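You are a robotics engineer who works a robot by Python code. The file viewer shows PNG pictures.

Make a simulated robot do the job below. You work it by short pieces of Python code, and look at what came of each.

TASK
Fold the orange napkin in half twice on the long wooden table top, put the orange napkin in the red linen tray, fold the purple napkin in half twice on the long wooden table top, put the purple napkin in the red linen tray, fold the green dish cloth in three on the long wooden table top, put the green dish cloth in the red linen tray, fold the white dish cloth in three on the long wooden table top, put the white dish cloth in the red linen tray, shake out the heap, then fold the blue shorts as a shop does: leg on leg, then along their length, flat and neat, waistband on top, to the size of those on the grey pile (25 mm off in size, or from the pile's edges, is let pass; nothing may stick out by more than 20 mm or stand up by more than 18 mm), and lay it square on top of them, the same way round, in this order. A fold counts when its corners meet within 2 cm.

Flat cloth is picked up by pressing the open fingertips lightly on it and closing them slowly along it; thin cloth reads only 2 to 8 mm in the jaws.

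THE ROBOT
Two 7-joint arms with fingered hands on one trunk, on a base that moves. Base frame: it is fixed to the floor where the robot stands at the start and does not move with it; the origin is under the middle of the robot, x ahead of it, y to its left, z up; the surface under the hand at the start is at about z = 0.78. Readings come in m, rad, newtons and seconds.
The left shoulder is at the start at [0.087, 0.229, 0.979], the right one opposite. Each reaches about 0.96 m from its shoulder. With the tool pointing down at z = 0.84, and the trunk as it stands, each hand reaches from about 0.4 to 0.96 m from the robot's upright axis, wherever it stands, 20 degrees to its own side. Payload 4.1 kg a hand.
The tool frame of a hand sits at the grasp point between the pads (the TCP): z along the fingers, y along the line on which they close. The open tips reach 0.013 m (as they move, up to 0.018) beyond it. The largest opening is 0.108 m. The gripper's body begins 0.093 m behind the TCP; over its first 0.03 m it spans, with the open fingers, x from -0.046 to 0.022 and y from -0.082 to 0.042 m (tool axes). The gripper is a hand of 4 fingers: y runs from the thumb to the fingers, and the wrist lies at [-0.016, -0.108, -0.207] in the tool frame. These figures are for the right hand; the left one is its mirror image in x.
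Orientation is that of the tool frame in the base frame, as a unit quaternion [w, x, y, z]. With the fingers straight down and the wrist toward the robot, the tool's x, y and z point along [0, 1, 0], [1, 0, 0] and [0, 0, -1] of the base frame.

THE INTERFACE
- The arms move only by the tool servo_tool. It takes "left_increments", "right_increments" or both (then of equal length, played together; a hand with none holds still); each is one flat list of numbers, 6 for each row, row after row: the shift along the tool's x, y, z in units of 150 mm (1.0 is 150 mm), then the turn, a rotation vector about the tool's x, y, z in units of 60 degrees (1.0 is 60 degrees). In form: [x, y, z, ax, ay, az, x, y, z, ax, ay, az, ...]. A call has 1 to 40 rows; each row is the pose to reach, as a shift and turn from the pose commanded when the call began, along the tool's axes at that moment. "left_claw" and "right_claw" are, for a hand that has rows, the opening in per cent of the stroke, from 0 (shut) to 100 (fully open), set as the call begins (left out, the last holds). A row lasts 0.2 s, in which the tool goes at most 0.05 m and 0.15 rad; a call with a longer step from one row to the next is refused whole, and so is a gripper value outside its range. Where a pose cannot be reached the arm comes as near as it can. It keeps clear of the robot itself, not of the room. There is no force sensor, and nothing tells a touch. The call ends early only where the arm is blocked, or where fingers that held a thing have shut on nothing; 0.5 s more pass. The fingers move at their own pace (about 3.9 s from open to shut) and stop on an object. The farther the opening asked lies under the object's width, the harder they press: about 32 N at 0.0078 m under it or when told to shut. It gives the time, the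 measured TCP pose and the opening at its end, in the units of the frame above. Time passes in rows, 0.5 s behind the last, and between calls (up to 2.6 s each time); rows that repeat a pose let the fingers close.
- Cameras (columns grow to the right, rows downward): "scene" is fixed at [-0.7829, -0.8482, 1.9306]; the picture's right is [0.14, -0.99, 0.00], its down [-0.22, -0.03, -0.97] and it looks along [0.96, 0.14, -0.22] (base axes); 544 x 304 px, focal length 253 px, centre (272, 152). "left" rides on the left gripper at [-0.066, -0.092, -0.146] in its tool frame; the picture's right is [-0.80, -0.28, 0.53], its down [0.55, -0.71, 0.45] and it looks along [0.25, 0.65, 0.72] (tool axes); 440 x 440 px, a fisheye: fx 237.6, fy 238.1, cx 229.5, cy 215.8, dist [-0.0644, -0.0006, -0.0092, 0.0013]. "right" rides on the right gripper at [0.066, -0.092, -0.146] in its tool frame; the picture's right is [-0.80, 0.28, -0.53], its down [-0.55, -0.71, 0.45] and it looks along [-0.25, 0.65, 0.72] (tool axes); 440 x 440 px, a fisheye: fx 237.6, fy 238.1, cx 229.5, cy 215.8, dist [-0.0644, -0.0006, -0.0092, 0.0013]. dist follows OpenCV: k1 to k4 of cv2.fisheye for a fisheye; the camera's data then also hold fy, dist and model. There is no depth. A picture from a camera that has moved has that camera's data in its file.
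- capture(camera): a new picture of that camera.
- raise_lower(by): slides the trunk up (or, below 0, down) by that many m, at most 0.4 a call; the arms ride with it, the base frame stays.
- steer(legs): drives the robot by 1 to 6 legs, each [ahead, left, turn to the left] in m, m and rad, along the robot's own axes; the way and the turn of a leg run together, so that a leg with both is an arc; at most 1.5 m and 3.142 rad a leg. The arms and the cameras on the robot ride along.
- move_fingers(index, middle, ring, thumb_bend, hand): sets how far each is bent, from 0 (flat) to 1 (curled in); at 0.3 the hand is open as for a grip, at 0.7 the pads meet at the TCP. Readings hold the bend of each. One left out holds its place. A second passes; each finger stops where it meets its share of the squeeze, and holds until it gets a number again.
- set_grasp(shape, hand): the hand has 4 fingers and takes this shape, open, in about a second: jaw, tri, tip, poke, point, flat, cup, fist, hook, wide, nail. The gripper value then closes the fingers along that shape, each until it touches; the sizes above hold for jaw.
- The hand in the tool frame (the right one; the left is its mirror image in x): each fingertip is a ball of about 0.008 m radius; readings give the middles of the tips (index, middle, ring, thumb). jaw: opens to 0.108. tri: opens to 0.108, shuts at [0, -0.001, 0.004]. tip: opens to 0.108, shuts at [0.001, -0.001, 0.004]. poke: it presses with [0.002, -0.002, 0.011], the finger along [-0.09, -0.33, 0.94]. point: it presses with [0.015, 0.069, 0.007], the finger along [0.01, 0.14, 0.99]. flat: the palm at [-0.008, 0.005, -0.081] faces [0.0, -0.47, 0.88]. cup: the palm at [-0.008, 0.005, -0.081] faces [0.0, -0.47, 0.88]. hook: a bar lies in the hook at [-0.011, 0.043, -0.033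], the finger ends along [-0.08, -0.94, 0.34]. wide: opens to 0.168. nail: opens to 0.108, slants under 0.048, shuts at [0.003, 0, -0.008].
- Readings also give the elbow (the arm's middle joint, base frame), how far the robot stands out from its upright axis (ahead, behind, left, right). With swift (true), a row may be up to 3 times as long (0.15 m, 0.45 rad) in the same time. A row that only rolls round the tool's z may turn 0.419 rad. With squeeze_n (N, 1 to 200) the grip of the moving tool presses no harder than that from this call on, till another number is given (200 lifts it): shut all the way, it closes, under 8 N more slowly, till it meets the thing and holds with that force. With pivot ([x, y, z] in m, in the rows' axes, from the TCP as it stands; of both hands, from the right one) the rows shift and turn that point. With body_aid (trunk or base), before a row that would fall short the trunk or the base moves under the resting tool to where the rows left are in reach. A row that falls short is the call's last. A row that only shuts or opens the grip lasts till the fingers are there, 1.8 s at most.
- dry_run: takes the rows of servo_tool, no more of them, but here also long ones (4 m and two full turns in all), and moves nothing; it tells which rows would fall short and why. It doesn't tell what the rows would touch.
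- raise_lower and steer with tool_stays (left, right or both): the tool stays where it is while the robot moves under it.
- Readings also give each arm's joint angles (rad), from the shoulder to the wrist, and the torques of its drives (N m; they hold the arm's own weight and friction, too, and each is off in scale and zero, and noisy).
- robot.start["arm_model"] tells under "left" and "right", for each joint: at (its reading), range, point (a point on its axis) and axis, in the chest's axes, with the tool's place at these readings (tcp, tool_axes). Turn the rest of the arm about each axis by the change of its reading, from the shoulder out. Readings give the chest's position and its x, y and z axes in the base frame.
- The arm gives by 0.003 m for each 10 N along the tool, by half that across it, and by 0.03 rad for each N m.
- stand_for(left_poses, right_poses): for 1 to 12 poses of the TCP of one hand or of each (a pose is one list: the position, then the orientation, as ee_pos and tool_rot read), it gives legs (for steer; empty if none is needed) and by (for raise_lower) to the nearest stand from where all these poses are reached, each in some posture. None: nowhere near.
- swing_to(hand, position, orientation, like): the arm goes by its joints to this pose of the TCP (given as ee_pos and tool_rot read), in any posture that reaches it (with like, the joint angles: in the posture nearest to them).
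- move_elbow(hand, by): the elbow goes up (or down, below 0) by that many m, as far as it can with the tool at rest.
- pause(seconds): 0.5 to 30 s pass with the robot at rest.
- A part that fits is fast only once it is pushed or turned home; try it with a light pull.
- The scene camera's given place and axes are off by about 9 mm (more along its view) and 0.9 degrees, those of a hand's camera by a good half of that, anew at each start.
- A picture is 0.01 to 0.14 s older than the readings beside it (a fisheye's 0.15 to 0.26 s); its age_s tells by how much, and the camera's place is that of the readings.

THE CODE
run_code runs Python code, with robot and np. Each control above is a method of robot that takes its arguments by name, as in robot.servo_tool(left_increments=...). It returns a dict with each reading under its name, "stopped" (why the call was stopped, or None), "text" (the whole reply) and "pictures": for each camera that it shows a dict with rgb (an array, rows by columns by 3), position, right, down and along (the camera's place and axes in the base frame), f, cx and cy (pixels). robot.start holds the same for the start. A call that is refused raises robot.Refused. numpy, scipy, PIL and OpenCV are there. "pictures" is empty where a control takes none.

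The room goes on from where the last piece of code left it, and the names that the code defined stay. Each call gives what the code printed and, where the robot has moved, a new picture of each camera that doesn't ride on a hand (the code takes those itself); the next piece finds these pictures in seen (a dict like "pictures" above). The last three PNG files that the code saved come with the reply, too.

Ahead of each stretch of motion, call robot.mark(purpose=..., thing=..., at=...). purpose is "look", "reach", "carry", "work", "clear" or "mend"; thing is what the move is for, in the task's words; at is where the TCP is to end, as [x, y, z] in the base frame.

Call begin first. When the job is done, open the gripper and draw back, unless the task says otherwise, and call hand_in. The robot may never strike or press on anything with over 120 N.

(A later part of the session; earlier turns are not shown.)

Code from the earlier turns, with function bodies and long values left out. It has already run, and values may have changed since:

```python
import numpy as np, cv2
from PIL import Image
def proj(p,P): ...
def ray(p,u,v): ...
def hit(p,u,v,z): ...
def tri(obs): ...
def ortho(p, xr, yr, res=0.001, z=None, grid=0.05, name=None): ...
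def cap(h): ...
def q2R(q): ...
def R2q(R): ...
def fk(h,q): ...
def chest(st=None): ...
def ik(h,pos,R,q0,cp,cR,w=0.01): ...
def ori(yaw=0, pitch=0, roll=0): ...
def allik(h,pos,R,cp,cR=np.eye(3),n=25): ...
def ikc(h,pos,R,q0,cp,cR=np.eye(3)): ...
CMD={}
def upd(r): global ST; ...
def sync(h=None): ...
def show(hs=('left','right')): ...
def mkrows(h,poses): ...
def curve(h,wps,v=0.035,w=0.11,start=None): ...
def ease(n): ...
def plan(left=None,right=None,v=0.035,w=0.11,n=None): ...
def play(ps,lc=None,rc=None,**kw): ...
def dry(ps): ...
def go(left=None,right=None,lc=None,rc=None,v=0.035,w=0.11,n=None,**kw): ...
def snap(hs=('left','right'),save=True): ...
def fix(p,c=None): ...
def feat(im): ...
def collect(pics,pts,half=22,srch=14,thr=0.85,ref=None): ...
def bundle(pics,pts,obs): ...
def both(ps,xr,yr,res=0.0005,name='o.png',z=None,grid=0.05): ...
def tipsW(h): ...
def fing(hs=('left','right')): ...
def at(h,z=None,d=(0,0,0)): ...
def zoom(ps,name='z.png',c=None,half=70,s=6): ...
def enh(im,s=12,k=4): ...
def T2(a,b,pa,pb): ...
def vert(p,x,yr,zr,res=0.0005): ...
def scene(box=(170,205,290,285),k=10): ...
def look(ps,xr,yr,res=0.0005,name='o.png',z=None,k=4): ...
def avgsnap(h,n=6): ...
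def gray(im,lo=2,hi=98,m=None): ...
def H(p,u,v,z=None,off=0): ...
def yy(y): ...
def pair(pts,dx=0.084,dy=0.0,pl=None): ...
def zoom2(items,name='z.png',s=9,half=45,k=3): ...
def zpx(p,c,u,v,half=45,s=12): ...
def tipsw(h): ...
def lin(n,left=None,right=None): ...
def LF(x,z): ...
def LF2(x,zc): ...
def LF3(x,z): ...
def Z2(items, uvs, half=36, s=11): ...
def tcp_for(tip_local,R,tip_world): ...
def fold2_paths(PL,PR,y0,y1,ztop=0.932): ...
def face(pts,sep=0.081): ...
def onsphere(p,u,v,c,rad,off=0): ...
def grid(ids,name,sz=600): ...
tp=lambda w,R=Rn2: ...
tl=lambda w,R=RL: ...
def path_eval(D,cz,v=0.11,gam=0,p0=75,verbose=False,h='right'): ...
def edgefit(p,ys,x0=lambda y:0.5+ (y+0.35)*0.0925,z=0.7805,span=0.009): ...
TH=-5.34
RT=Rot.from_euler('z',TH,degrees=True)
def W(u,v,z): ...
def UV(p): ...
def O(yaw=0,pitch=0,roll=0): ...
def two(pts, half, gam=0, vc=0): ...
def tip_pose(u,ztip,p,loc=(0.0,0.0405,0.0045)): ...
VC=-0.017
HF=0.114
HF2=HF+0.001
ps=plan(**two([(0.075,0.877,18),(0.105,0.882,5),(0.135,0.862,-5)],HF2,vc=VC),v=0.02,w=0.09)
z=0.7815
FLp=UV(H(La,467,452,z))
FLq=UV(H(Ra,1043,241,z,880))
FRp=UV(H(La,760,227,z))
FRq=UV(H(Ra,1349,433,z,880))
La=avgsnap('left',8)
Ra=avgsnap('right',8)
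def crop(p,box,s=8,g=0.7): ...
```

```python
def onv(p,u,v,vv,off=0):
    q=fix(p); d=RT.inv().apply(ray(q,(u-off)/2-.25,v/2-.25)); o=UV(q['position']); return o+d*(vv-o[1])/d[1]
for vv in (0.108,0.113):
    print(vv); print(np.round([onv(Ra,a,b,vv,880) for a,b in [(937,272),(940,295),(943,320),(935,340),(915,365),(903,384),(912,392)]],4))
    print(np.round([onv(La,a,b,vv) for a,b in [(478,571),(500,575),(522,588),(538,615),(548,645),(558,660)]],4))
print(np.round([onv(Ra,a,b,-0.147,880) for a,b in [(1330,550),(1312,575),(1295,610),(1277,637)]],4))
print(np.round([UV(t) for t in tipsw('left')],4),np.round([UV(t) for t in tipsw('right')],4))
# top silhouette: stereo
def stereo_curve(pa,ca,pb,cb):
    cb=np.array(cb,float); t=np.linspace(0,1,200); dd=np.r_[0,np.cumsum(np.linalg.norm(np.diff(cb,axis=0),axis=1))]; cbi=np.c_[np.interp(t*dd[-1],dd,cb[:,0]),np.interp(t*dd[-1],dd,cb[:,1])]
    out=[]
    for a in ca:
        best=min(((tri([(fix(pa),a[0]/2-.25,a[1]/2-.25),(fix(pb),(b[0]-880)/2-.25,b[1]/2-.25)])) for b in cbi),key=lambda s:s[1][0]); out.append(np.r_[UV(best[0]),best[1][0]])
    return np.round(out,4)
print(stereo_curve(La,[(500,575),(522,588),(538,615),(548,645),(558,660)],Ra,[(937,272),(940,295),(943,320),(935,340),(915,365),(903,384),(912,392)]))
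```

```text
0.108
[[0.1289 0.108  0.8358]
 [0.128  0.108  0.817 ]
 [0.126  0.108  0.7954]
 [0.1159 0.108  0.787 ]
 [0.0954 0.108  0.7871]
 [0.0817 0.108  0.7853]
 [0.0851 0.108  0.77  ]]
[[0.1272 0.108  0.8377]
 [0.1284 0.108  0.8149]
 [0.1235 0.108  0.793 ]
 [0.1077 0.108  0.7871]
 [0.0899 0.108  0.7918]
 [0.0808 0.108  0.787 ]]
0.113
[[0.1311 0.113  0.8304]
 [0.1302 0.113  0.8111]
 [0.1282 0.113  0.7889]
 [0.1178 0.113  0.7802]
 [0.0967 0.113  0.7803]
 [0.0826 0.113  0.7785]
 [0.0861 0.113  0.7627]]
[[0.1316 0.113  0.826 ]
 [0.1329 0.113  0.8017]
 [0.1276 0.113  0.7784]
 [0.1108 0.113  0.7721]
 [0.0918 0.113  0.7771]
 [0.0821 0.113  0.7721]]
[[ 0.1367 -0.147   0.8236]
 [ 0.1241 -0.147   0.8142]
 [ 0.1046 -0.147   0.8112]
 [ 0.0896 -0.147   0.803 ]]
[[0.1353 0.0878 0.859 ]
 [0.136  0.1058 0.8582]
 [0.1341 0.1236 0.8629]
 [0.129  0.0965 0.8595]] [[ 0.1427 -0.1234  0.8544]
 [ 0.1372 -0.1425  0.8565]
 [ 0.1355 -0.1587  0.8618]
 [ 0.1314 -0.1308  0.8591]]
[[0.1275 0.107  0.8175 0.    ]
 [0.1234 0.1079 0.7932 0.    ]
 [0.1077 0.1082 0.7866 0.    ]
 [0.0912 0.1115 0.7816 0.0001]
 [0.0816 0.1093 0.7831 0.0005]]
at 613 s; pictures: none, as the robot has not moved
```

```python
def two2(pts,vl,vr,du=0.0,gam=0):
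    return dict(left=[(W(a[0],vl,a[1]),O(0,a[2],-gam)) for a in pts],right=[(W(a[0]+du,vr,a[1]),O(0,a[2],gam)) for a in pts])
ps=plan(**two2([(0.137,0.897,-6),(0.150,0.870,-10),(0.185,0.830,-16)],0.098,-0.132,du=0.006),v=0.018,w=0.09)
d=dry(ps)
r=play(ps); show(); fing()
L,R=snap(); La=avgsnap('left',3); Ra=avgsnap('right',3)
look([La,Ra],(0.50,0.80),(-0.48,-0.12),res=0.0005,z=0.7835)
```

```text
every row is in reach
left fingertips at the last pose, as now bent (base frame): [[0.697, -0.209, 0.826], [0.698, -0.191, 0.825], [0.699, -0.173, 0.831], [0.691, -0.201, 0.829]]
right fingertips at the last pose, as now bent (base frame): [[0.689, -0.421, 0.823], [0.682, -0.44, 0.826], [0.68, -0.456, 0.831], [0.679, -0.427, 0.829]]
left pos [0.6972, -0.2003, 0.8305] err [-0.0008 -0.0007  0.0005] [-0.002 -0.001  0.001] w 0.0 q [ 1.22  0.56 -1.23  1.31  1.02 -1.26  1.04] el [0.405, 0.065, 1.086]
right pos [0.6829, -0.4297, 0.831] err [ 0.0003 -0.0005  0.001 ] [-0.    -0.005  0.002] w 0.0 q [ 1.35  0.64 -1.48  1.31  1.2  -1.08  1.06] el [0.342, -0.618, 1.136]
left w 0.0 bend [0.7, 0.71, 0.72, 0.7] tips [[-0.0091, 0.0014, 0.0036], [0.0089, 0.0022, 0.0043], [0.0267, 0.0, -0.0002], [-0.0018, -0.0048, 0.0032]] tq [27.28, 7.42, 8.33, 1.71, -1.44, 0.14, 0.12]
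right w 0.0 bend [0.65, 0.71, 0.72, 0.7] tips [[0.0089, 0.0077, 0.007], [-0.0102, 0.0019, 0.0053], [-0.0264, -0.0003, 0.0002], [0.0016, -0.004, 0.0033]] tq [31.94, 7.94, 9.63, 1.56, -1.97, -0.13, -0.16]
at 616 s; pictures: scene, cams.png, o.png
```

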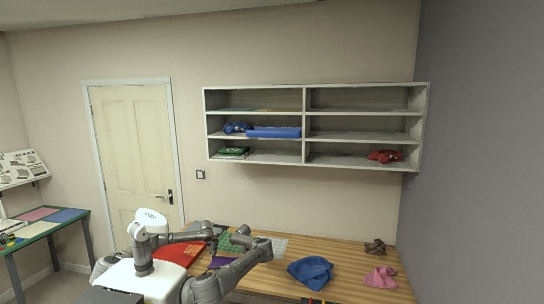

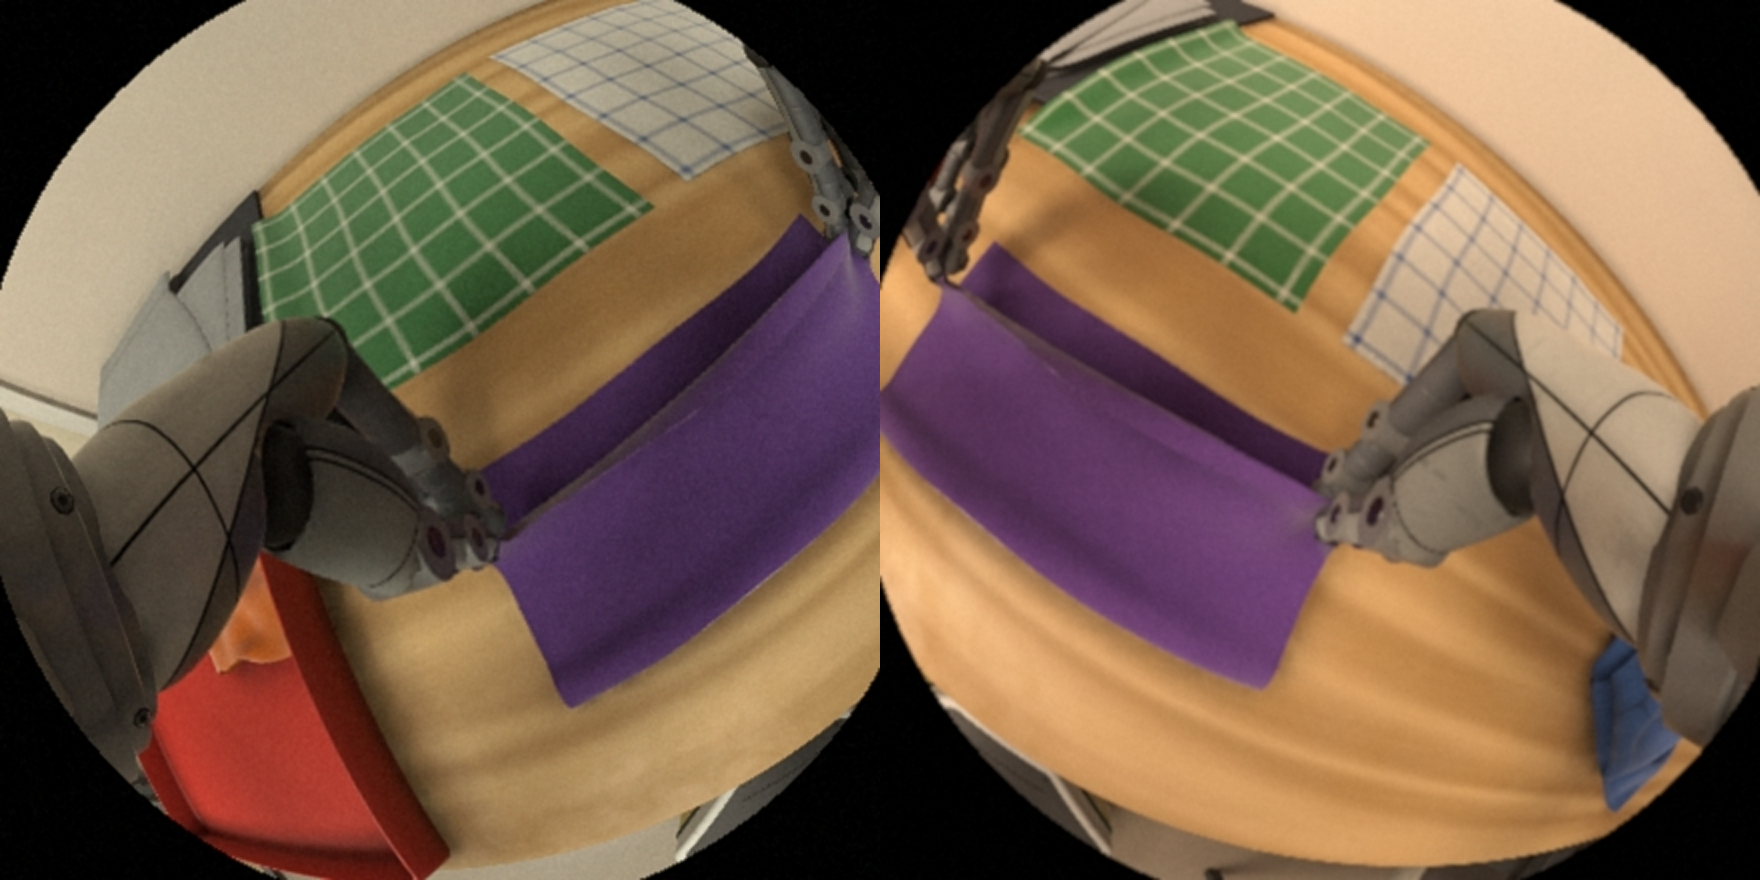

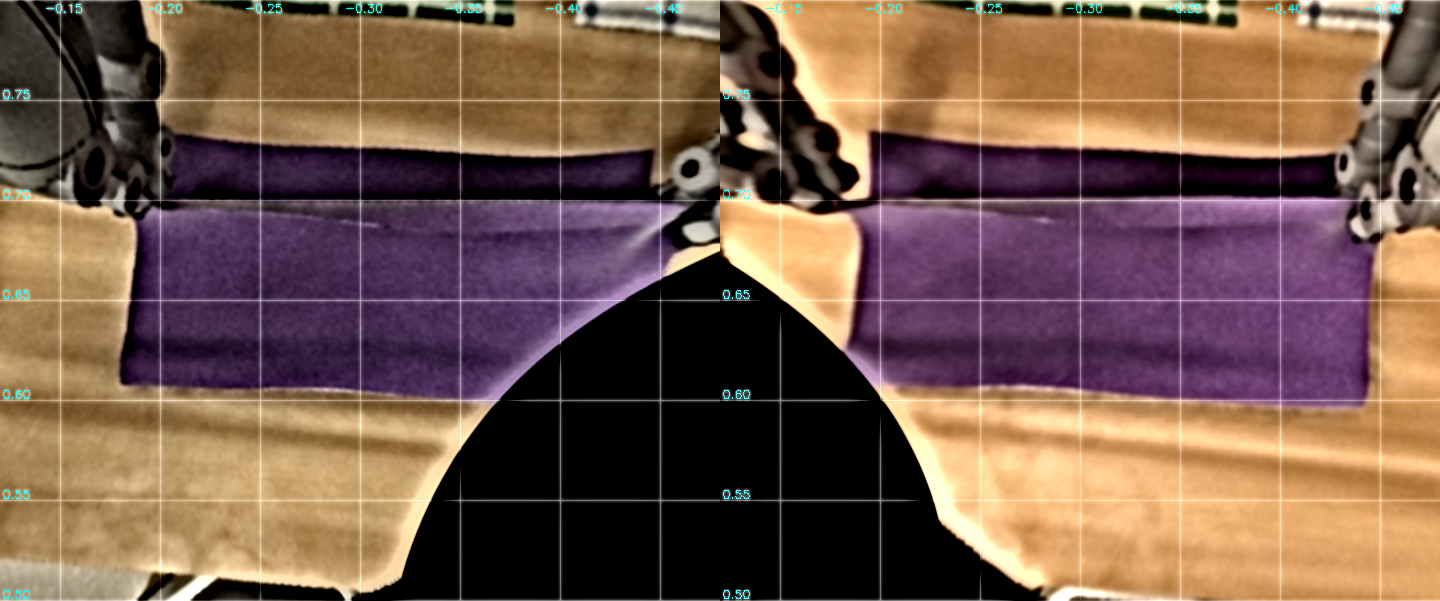

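```python
ps=plan(**two2([(0.203,0.811,-21),(0.212,0.7985,-24)],0.098,-0.132,du=0.007),v=0.012,w=0.06)
d=dry(ps)
r=play(ps); show(); fing()
L,R=snap(); La=avgsnap('left',3); Ra=avgsnap('right',3)
look([La,Ra],(0.55,0.80),(-0.48,-0.15),res=0.0005,z=0.785)
```

```text
every row is in reach
left fingertips at the last pose, as now bent (base frame): [[0.723, -0.212, 0.795], [0.724, -0.194, 0.794], [0.726, -0.176, 0.799], [0.718, -0.204, 0.798]]
right fingertips at the last pose, as now bent (base frame): [[0.716, -0.424, 0.791], [0.71, -0.442, 0.794], [0.708, -0.459, 0.799], [0.707, -0.43, 0.798]]
left pos [0.7241, -0.2028, 0.7986] err [-0.0008 -0.0006  0.0001] [0.004 0.    0.003] w 0.0 q [ 1.28  0.36 -1.23  0.83  1.2  -1.24  0.76] el [0.41, -0.016, 1.085]
right pos [0.7105, -0.4321, 0.7997] err [ 0.     -0.0003  0.0012] [-0.002 -0.002  0.001] w 0.0 q [ 1.36  0.4  -1.44  0.8   1.42 -1.13  0.7 ] el [0.364, -0.533, 1.111]
left w 0.0 bend [0.7, 0.71, 0.72, 0.7] tips [[-0.0091, 0.0014, 0.0036], [0.0089, 0.0022, 0.0043], [0.0267, 0.0, -0.0002], [-0.0018, -0.0048, 0.0032]] tq [28.15, 7.77, 6.24, 1.44, -1.31, 0.18, -0.05]
right w 0.0 bend [0.65, 0.71, 0.72, 0.7] tips [[0.0083, 0.0076, 0.0058], [-0.0102, 0.0019, 0.0053], [-0.0264, -0.0003, 0.0002], [0.0016, -0.004, 0.0033]] tq [32.65, 7.33, 6.74, 2.16, -1.9, -0.06, -0.21]
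at 618 s; pictures: scene, cams.png, o.png
```

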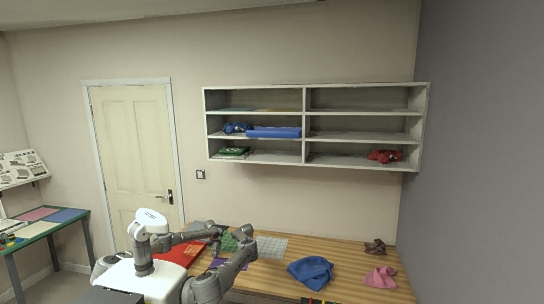

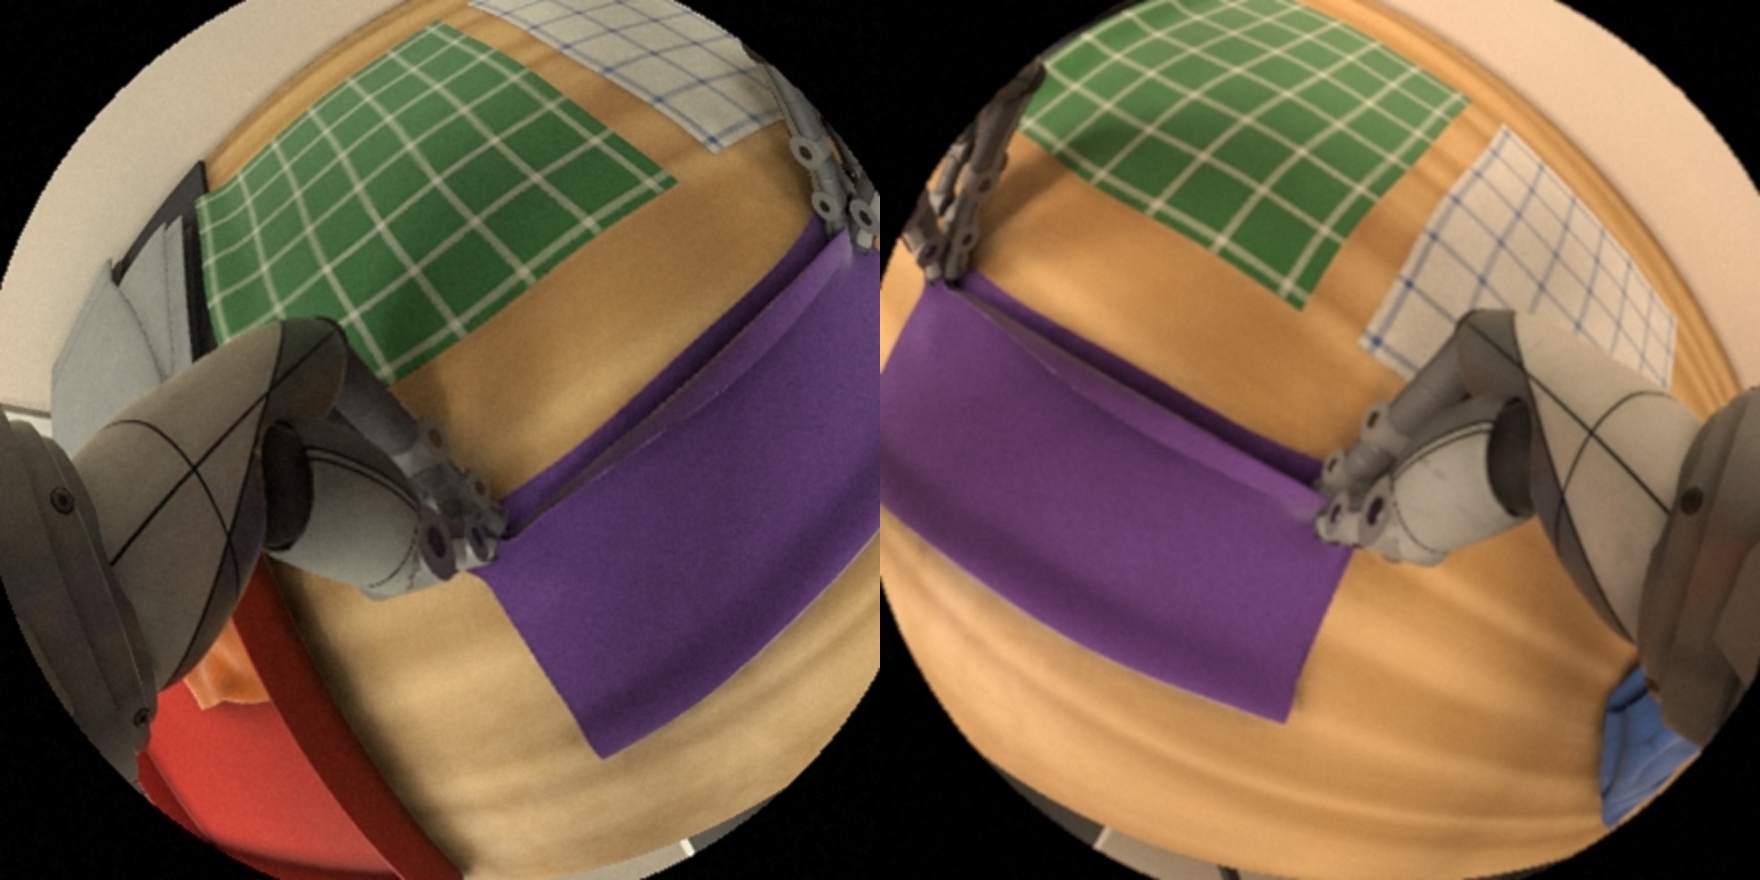

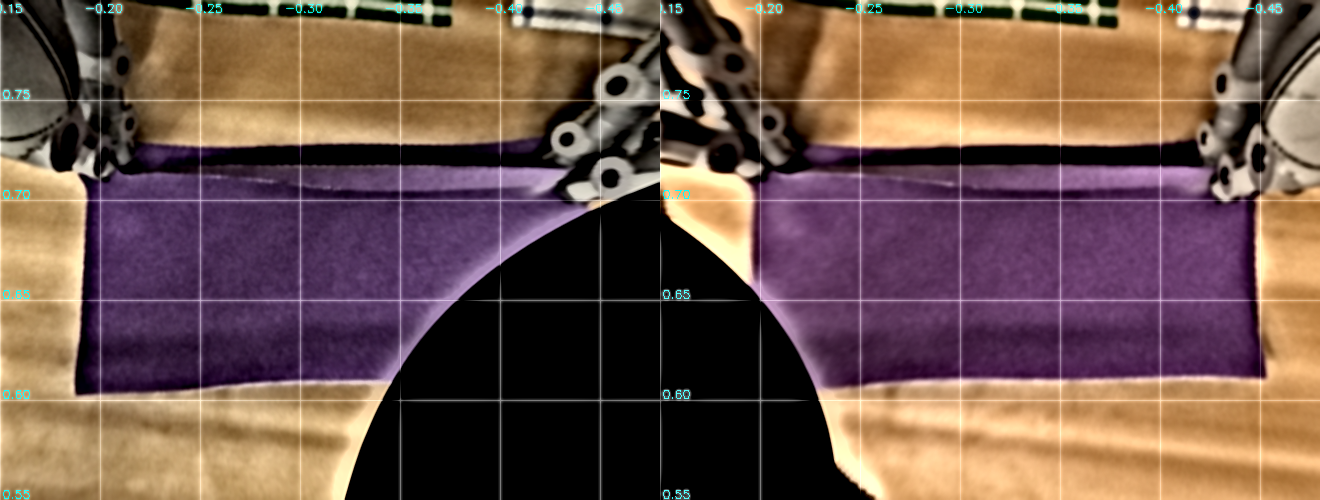

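```python
robot.mark(purpose='clear',thing='purple napkin',at=list(W(0.235,0.098,0.87)))
T=two2([(0.226,0.7985,-6)],0.098,-0.132,du=0.007)
r=play(lin(5,left=T['left'][0],right=T['right'][0]),lc=25,rc=25)
ps=plan(**two2([(0.248,0.7985,-4),(0.255,0.82,-4),(0.225,0.865,-4)],0.098,-0.132,du=0.007),v=0.018,w=0.06)
r=play(ps); show()
L,R=snap(); La=avgsnap('left',4); Ra=avgsnap('right',4)
look([La,Ra],(0.55,0.80),(-0.48,-0.15),res=0.0005,z=0.785)
```

```text
left pos [0.7363, -0.2041, 0.8658] err [-0.0015 -0.0007  0.0008] [ 0.001 -0.     0.003] w 0.0269 q [ 1.24  0.58 -1.26  1.34  0.85 -1.16  1.13] el [0.406, 0.072, 1.098]
right pos [0.7236, -0.4336, 0.8664] err [ 0.0002 -0.0006  0.0014] [ 0.002 -0.002  0.003] w 0.0286 q [ 1.38  0.67 -1.52  1.34  1.01 -0.97  1.19] el [0.341, -0.625, 1.152]
at 623 s; pictures: scene, cams.png, o.png
```

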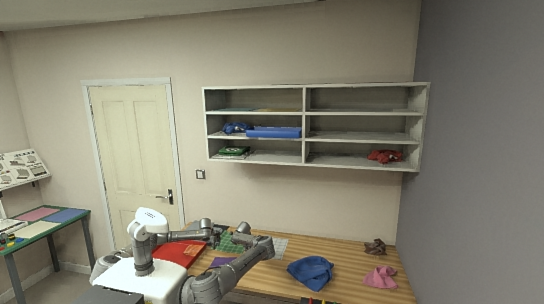

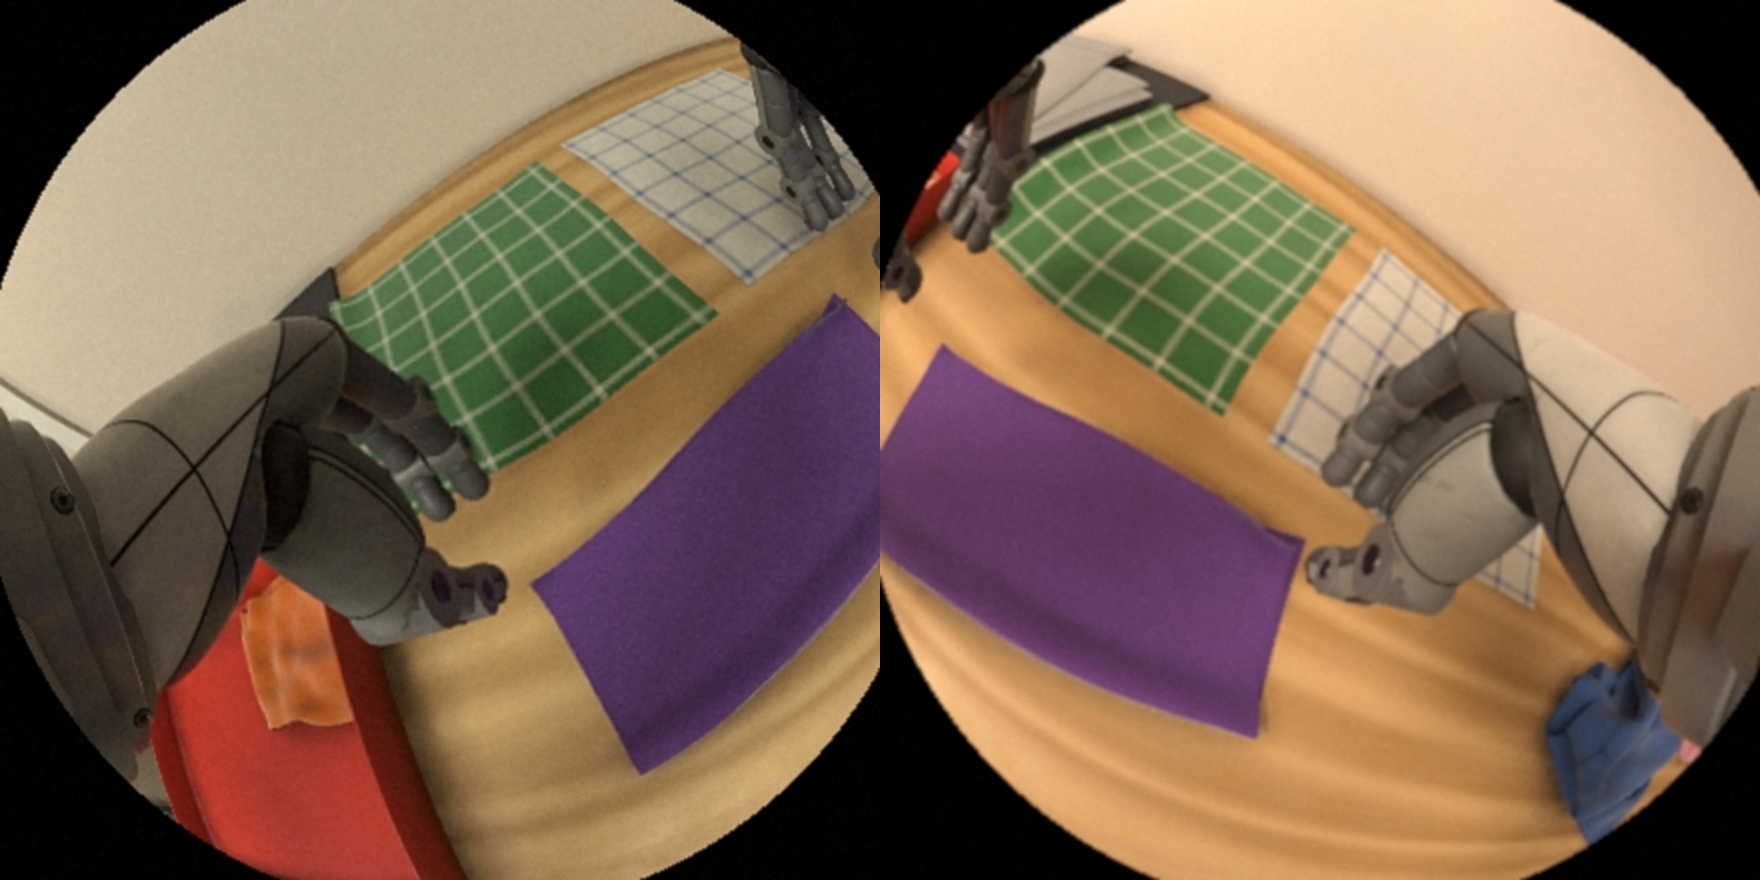

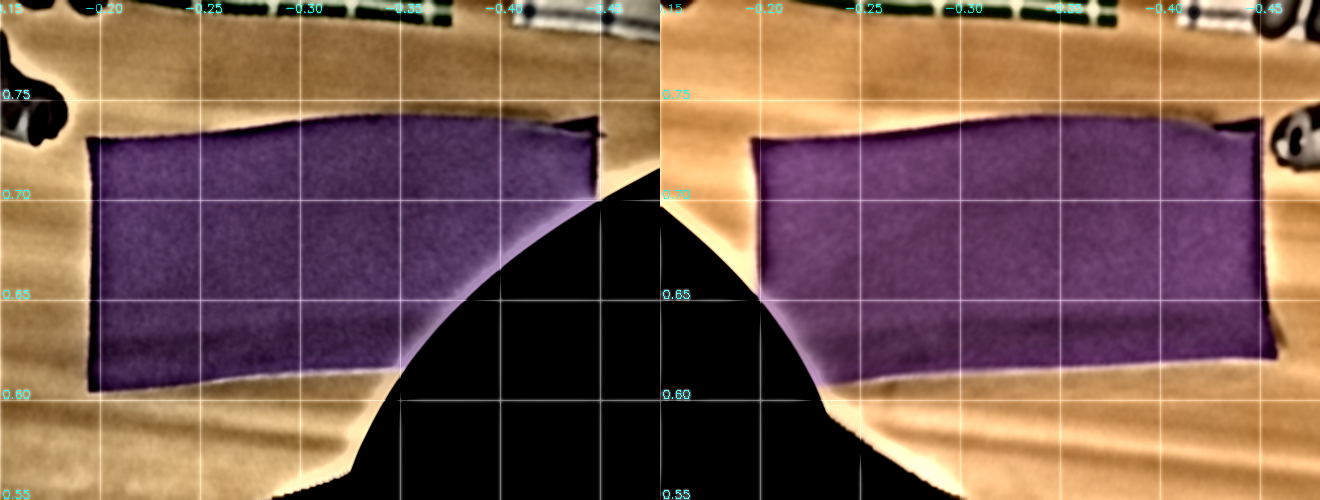

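```python
robot.mark(purpose='reach',thing='purple napkin',at=[0.671,-0.324,0.79])
c0=np.array([0.671,-0.324,0]); 
ps=plan(left=[([0.70,-0.27,0.86],ori(-45,0)),(c0+[0,0,0.825],ori(-87,0.8)),(c0+[0,0,0.7905],ori(-87,0.8))],right=[(W(0.17,-0.22,0.875),O(10,0)),(W(0.12,-0.26,0.875),O(20,3))],v=0.03)
d=dry(ps)
if 'every row is in reach' in d['text']:
    r=play(ps,lc=100,rc=40); show(); fing()
    L,R=snap()
```

```text
every row is in reach
left fingertips at the last pose, as now bent (base frame): [[0.662, -0.346, 0.787], [0.681, -0.346, 0.787], [0.699, -0.345, 0.791], [0.67, -0.302, 0.788]]
right fingertips at the last pose, as now bent (base frame): [[0.618, -0.536, 0.873], [0.623, -0.555, 0.873], [0.629, -0.572, 0.876], [0.579, -0.557, 0.871]]
left pos [0.6704, -0.3257, 0.7921] err [-0.0006 -0.0017  0.0016] [-0.006 -0.002 -0.   ] w 0.1068 q [ 1.23  0.35 -1.13  0.97  1.7  -0.96 -0.77] el [0.405, -0.009, 1.068]
right pos [0.5999, -0.5503, 0.8751] err [-0.0001 -0.0003  0.0001] [ 0.    -0.     0.002] w 0.0422 q [ 1.21  1.18 -1.52  1.87  0.83 -0.67  1.  ] el [0.213, -0.781, 1.174]
left w 0.1068 bend [0.3, 0.3, 0.3, 0.25] tips [[-0.0094, 0.0606, 0.0043], [0.01, 0.0619, 0.0041], [0.0277, 0.0612, 0.0002], [0.0072, -0.0605, 0.0017]] tq [25.96, 5.33, 6.6, 3.39, -0.38, 0.35, 0.08]
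right w 0.0422 bend [0.54, 0.54, 0.54, 0.55] tips [[0.0086, 0.0289, 0.0037], [-0.0104, 0.0292, 0.0037], [-0.0281, 0.0304, 0.0011], [-0.0017, -0.0302, 0.0024]] tq [25.26, 7.71, 11.32, 3.02, -1.85, 0.18, 0.0]
at 627 s; pictures: scene, cams.png
```

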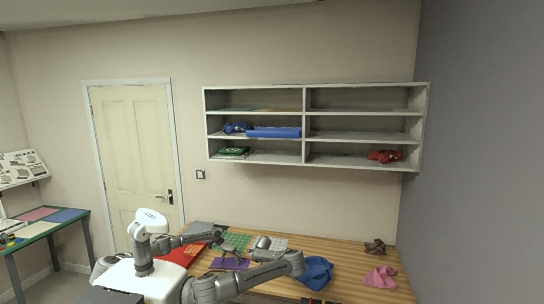

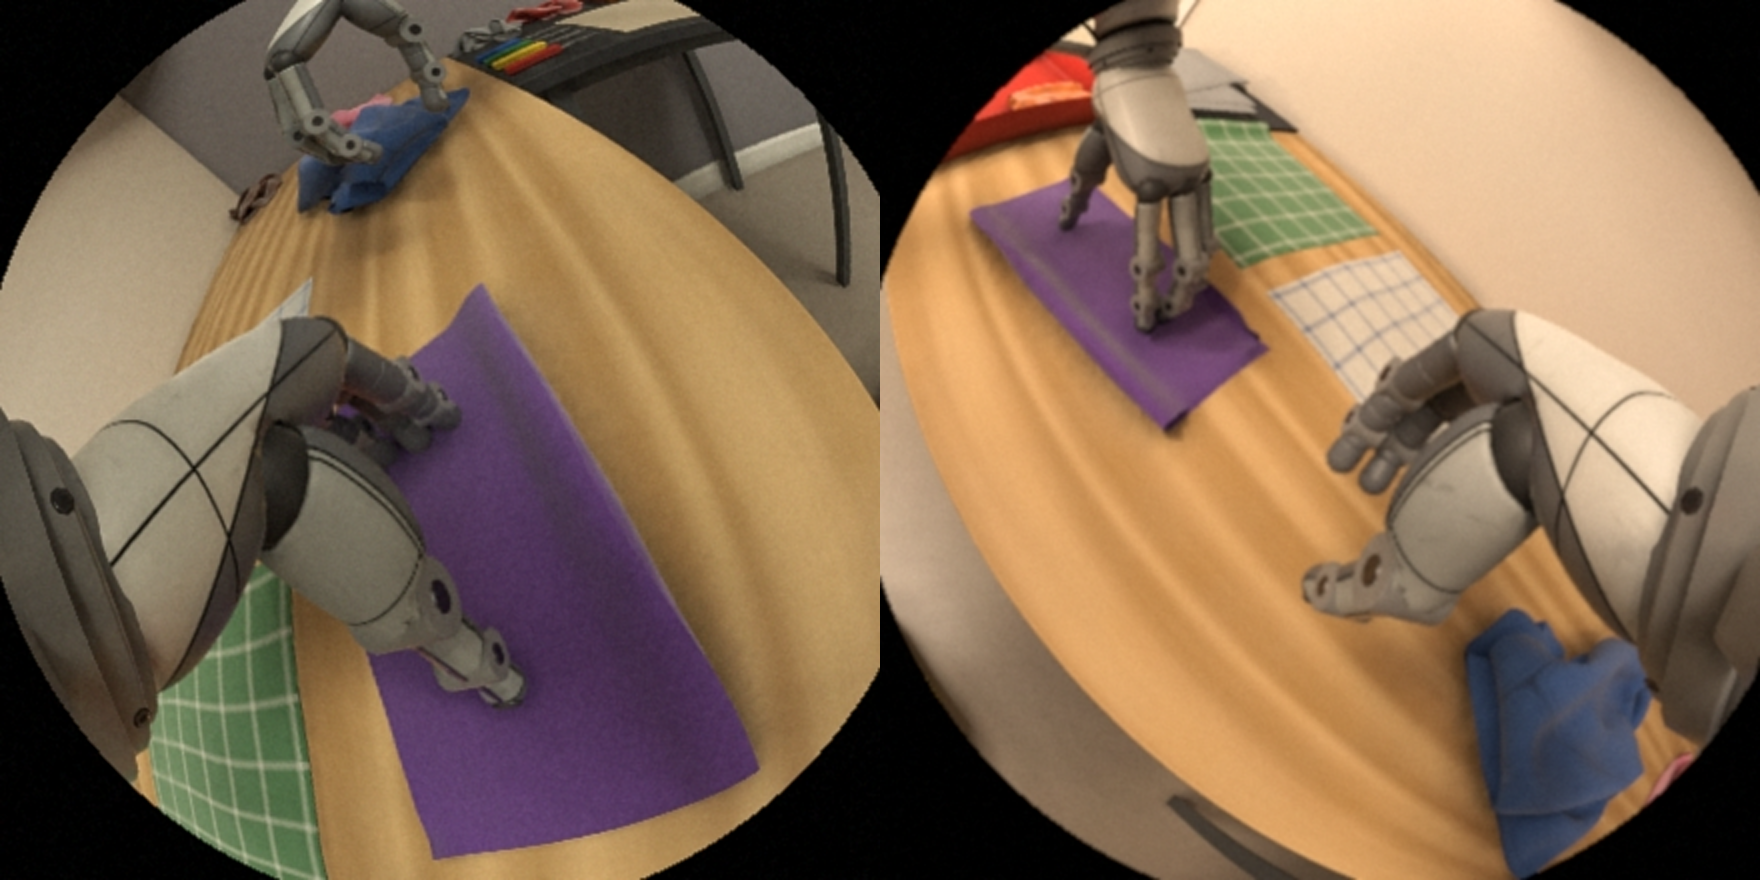

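```python
robot.mark(purpose='work',thing='purple napkin',at=list(W(0.115,0.0,0.7905)))
print(UV(c0))
ps=plan(left=[(W(0.150,-0.022,0.7903),ori(-65,0.8)),(W(0.132,-0.008,0.7903),ori(-35,0.8)),(W(0.115,0.0,0.7903),ori(TH,0.8))],v=0.015,w=0.09)
d=dry(ps)
if 'every row is in reach' in d['text']:
    r=play(ps); show(); fing(('left',))
    L,R=snap(); La=avgsnap('left',3); Ra=avgsnap('right',3)
    look([La,Ra],(0.45,0.80),(-0.42,-0.14),res=0.0005,z=0.785)
```

```text
[ 0.1697 -0.0283  0.    ]
every row is in reach
left fingertips at the last pose, as now bent (base frame): [[0.678, -0.306, 0.788], [0.681, -0.287, 0.788], [0.682, -0.269, 0.792], [0.558, -0.279, 0.788]]
left pos [0.6181, -0.2926, 0.792] err [-0.0011 -0.0019  0.0017] [-0.002 -0.006 -0.002] w 0.1027 q [ 0.99  0.43 -1.22  1.6   0.41 -1.37  1.39] el [0.369, 0.049, 0.991]
right pos [0.6, -0.5504, 0.8753] err [ 0.     -0.0004  0.0003] [ 0.    -0.     0.002] w 0.0422 q [ 1.22  1.18 -1.52  1.87  0.83 -0.67  1.  ] el [0.213, -0.781, 1.174]
left w 0.1027 bend [0.3, 0.3, 0.3, 0.33] tips [[-0.0094, 0.0606, 0.0043], [0.0086, 0.0609, 0.0041], [0.0277, 0.0612, 0.0002], [0.0079, -0.062, 0.0018]] tq [21.63, 4.76, 7.55, 5.49, -1.16, 0.05, 0.06]
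at 631 s; pictures: scene, cams.png, o.png
```

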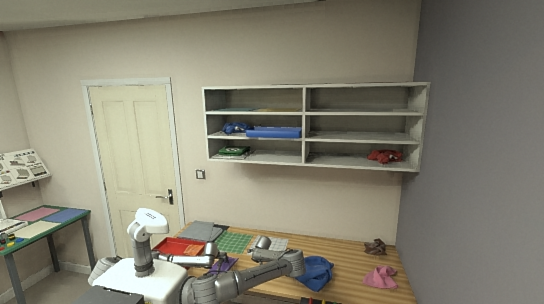

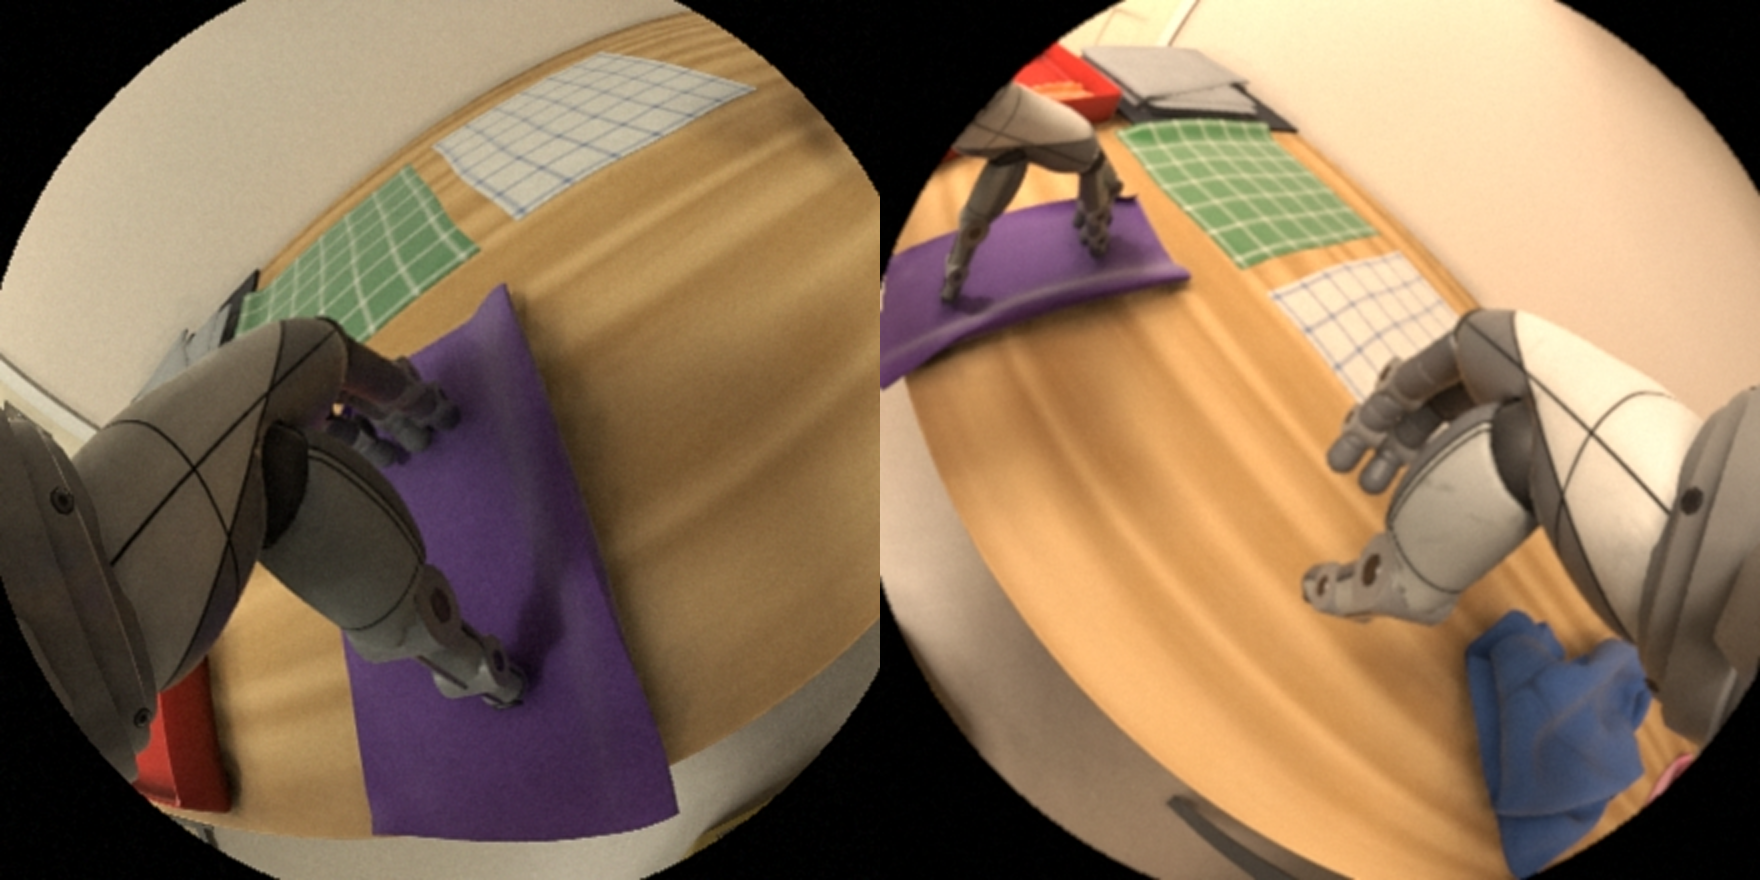

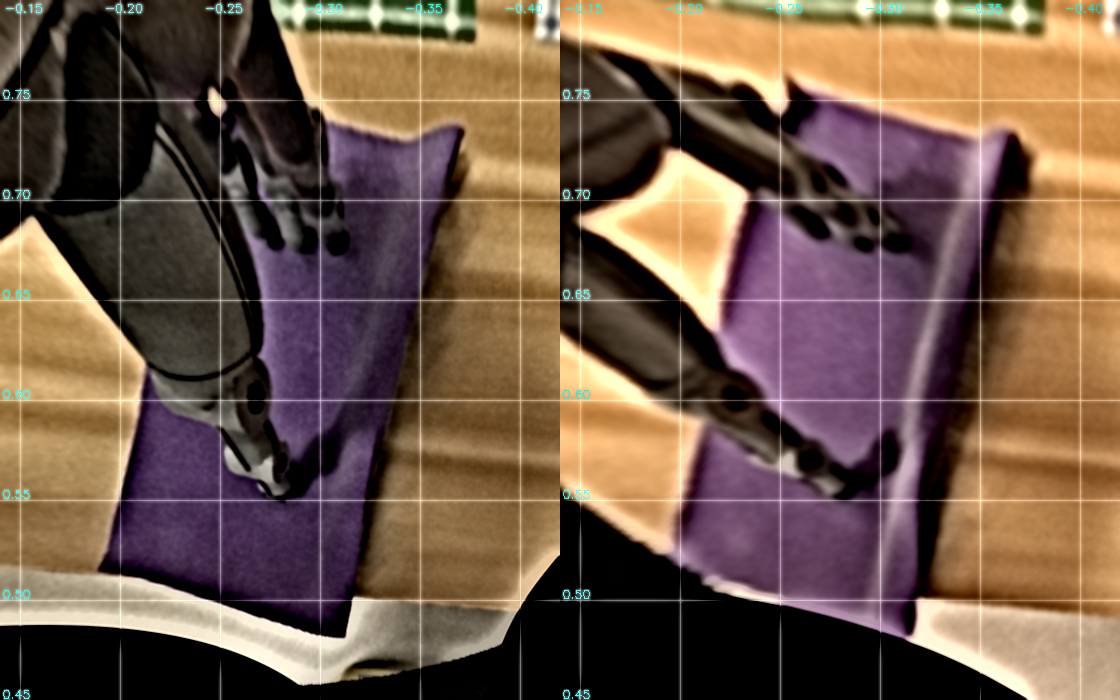

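```python
ps=plan(left=[(W(0.103,-0.002,0.7903),O(11,0.8))],v=0.008,w=0.06)
r=play(ps); show(('left',))
L,R=snap(); La=avgsnap('left',3); Ra=avgsnap('right',3)
def lookuv(ps,ur,vr,res=0.0005,z=0.783,name='o.png',k=4):
    ims=[]
    for p in ps:
        q=dict(fix(p)); q['position']=UV(q['position'])
        for key in ('right','down','along'): q[key]=RT.inv().apply(q[key])
        ims.append(enh(ortho(q,ur,vr,res,z=z),k=k))
    Image.fromarray(np.hstack(ims)).save(name)
lookuv([La,Ra],(-0.05,0.28),(-0.13,0.13),z=0.785)
```

```text
left pos [0.6056, -0.2928, 0.7919] err [-0.0015 -0.0012  0.0016] [ 0.001 -0.004 -0.001] w 0.1023 q [ 0.99  0.38 -1.22  1.6   0.38 -1.53  1.56] el [0.367, 0.031, 0.983]
at 633 s; pictures: scene, cams.png, o.png
```

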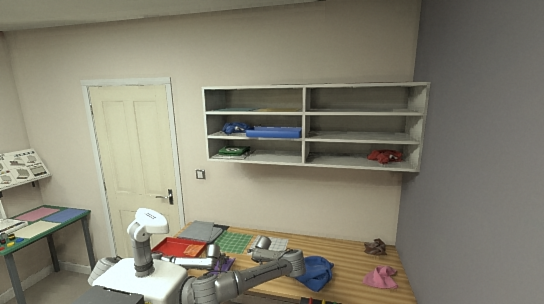

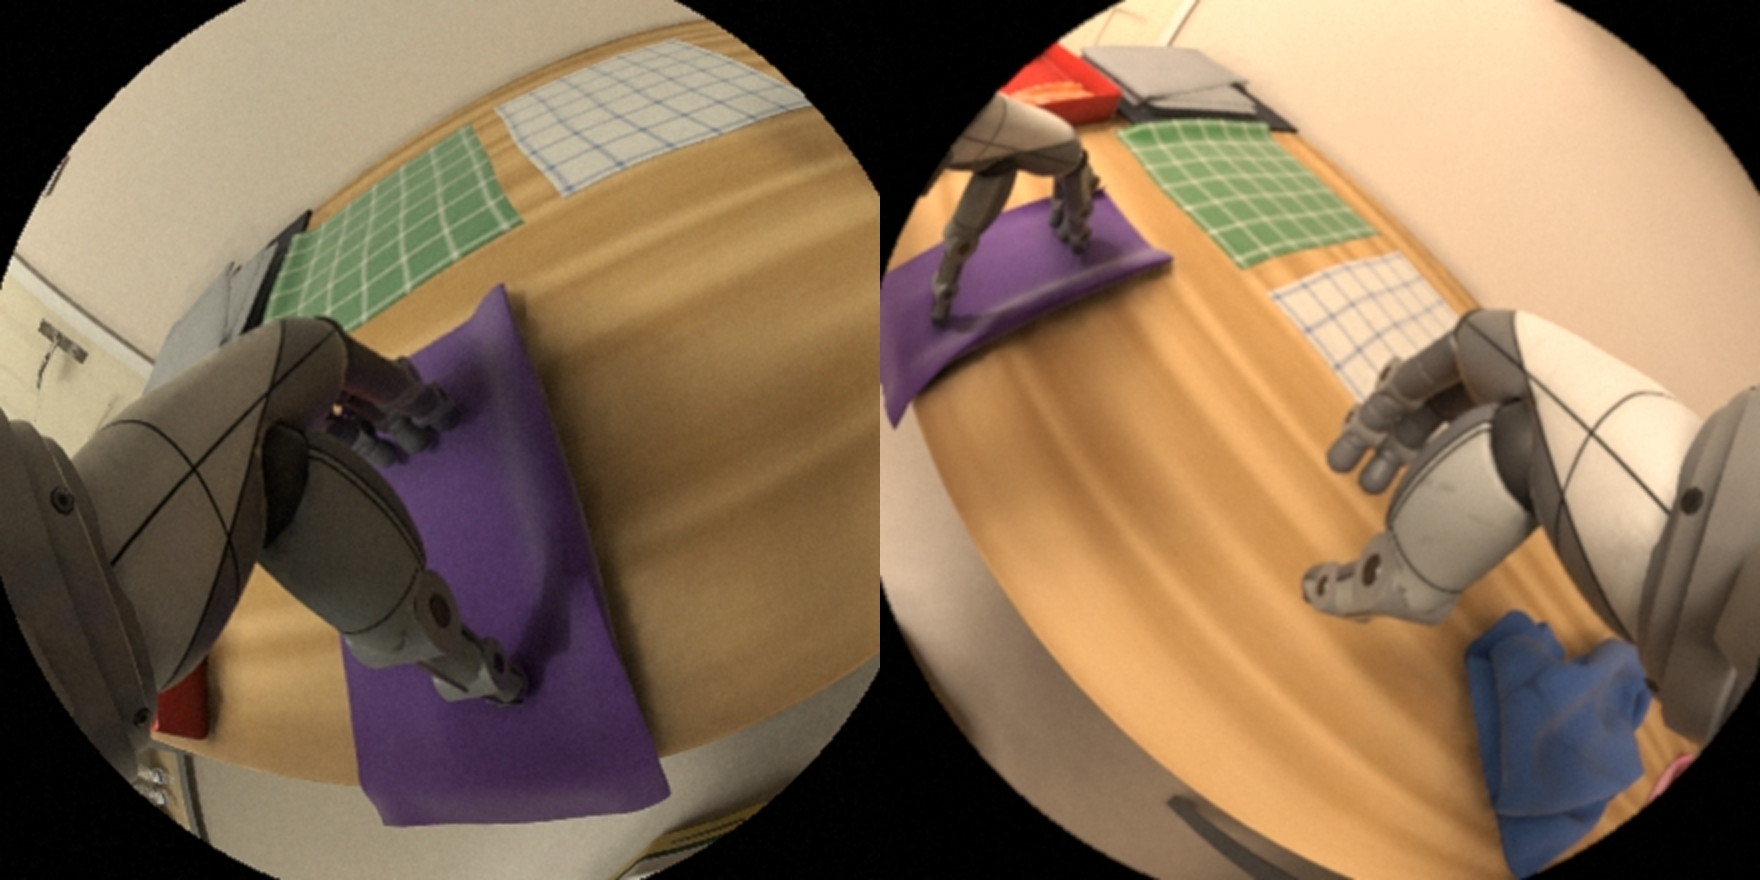

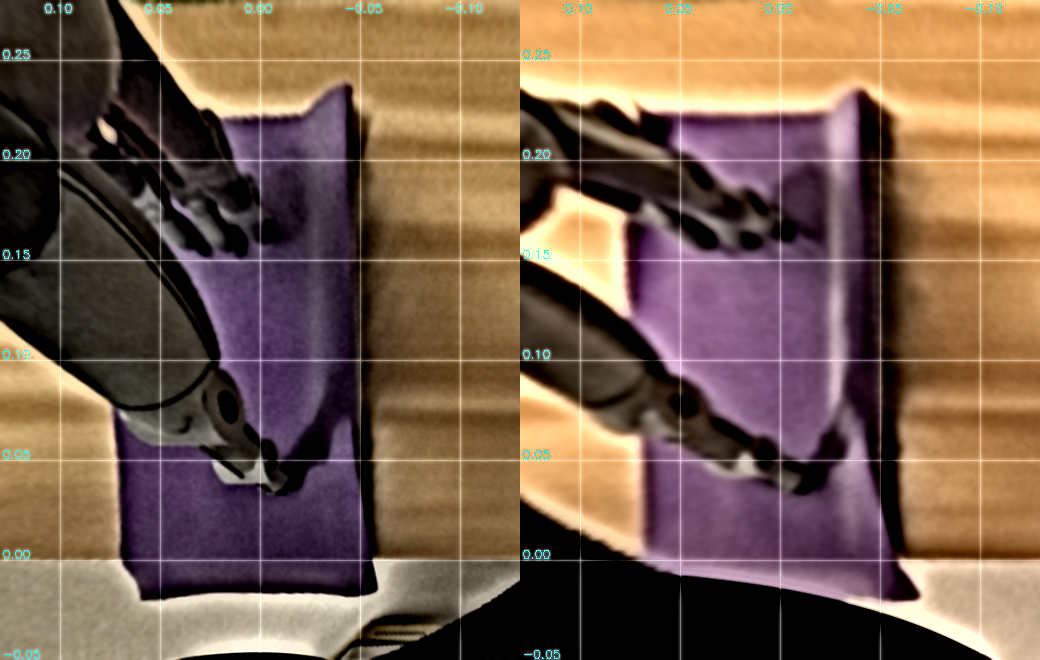

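```python
robot.mark(purpose='work',thing='purple napkin',at=list(W(0.151,-0.042,0.791)))
ps=plan(left=[(W(0.106,-0.003,0.815),O(9,0.8)),(W(0.135,-0.03,0.828),O(3,0.8)),(W(0.151,-0.042,0.815),O(0,0.8)),(W(0.151,-0.042,0.7905),O(0,0.8))],v=0.016,w=0.06)
r=play(ps); show(('left',))
L,R=snap(save=False)
robot.mark(purpose='reach',thing='purple napkin',at=list(W(-0.011,0.055,0.787)))
ps=plan(left=[(W(0.149,-0.04,0.82),O(0,1)),(W(0.11,0.02,0.86),O(0,8,-8)),(W(0.075,0.055,0.865),O(0,14,-18))],right=[(W(0.10,-0.17,0.87),O(10,8,10)),(W(0.075,-0.06,0.865),O(0,14,18))],v=0.03)
d=dry(ps)
print(min(np.linalg.norm((a[0]+a[1].apply([-0.066,-0.092,-0.146]))-(b[0]+b[1].apply([0.066,-0.092,-0.146]))) for a,b in zip(ps['left'],ps['right'])))
print([np.round(UV(a[0]+a[1].apply([s*0.066,-0.092,-0.146])),3) for a,s in ((ps['left'][-1],-1),(ps['right'][-1],1))])
```

```text
left pos [0.649, -0.3376, 0.7925] err [-0.0021 -0.0017  0.002 ] [ 0.006 -0.     0.001] w 0.1027 q [ 1.07  0.31 -1.23  1.38  0.46 -1.3   1.36] el [0.38, -0.007, 1.004]
every row is in reach
left fingertips at the last pose, as now bent (base frame): [[0.642, -0.248, 0.879], [0.645, -0.231, 0.874], [0.648, -0.212, 0.872], [0.526, -0.221, 0.847]]
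right fingertips at the last pose, as now bent (base frame): [[0.603, -0.34, 0.872], [0.603, -0.358, 0.866], [0.603, -0.376, 0.864], [0.546, -0.345, 0.855]]
0.07969350220652432
[array([-0.053,  0.037,  0.997]), array([-0.053, -0.042,  0.997])]
at 635 s; pictures: scene
```

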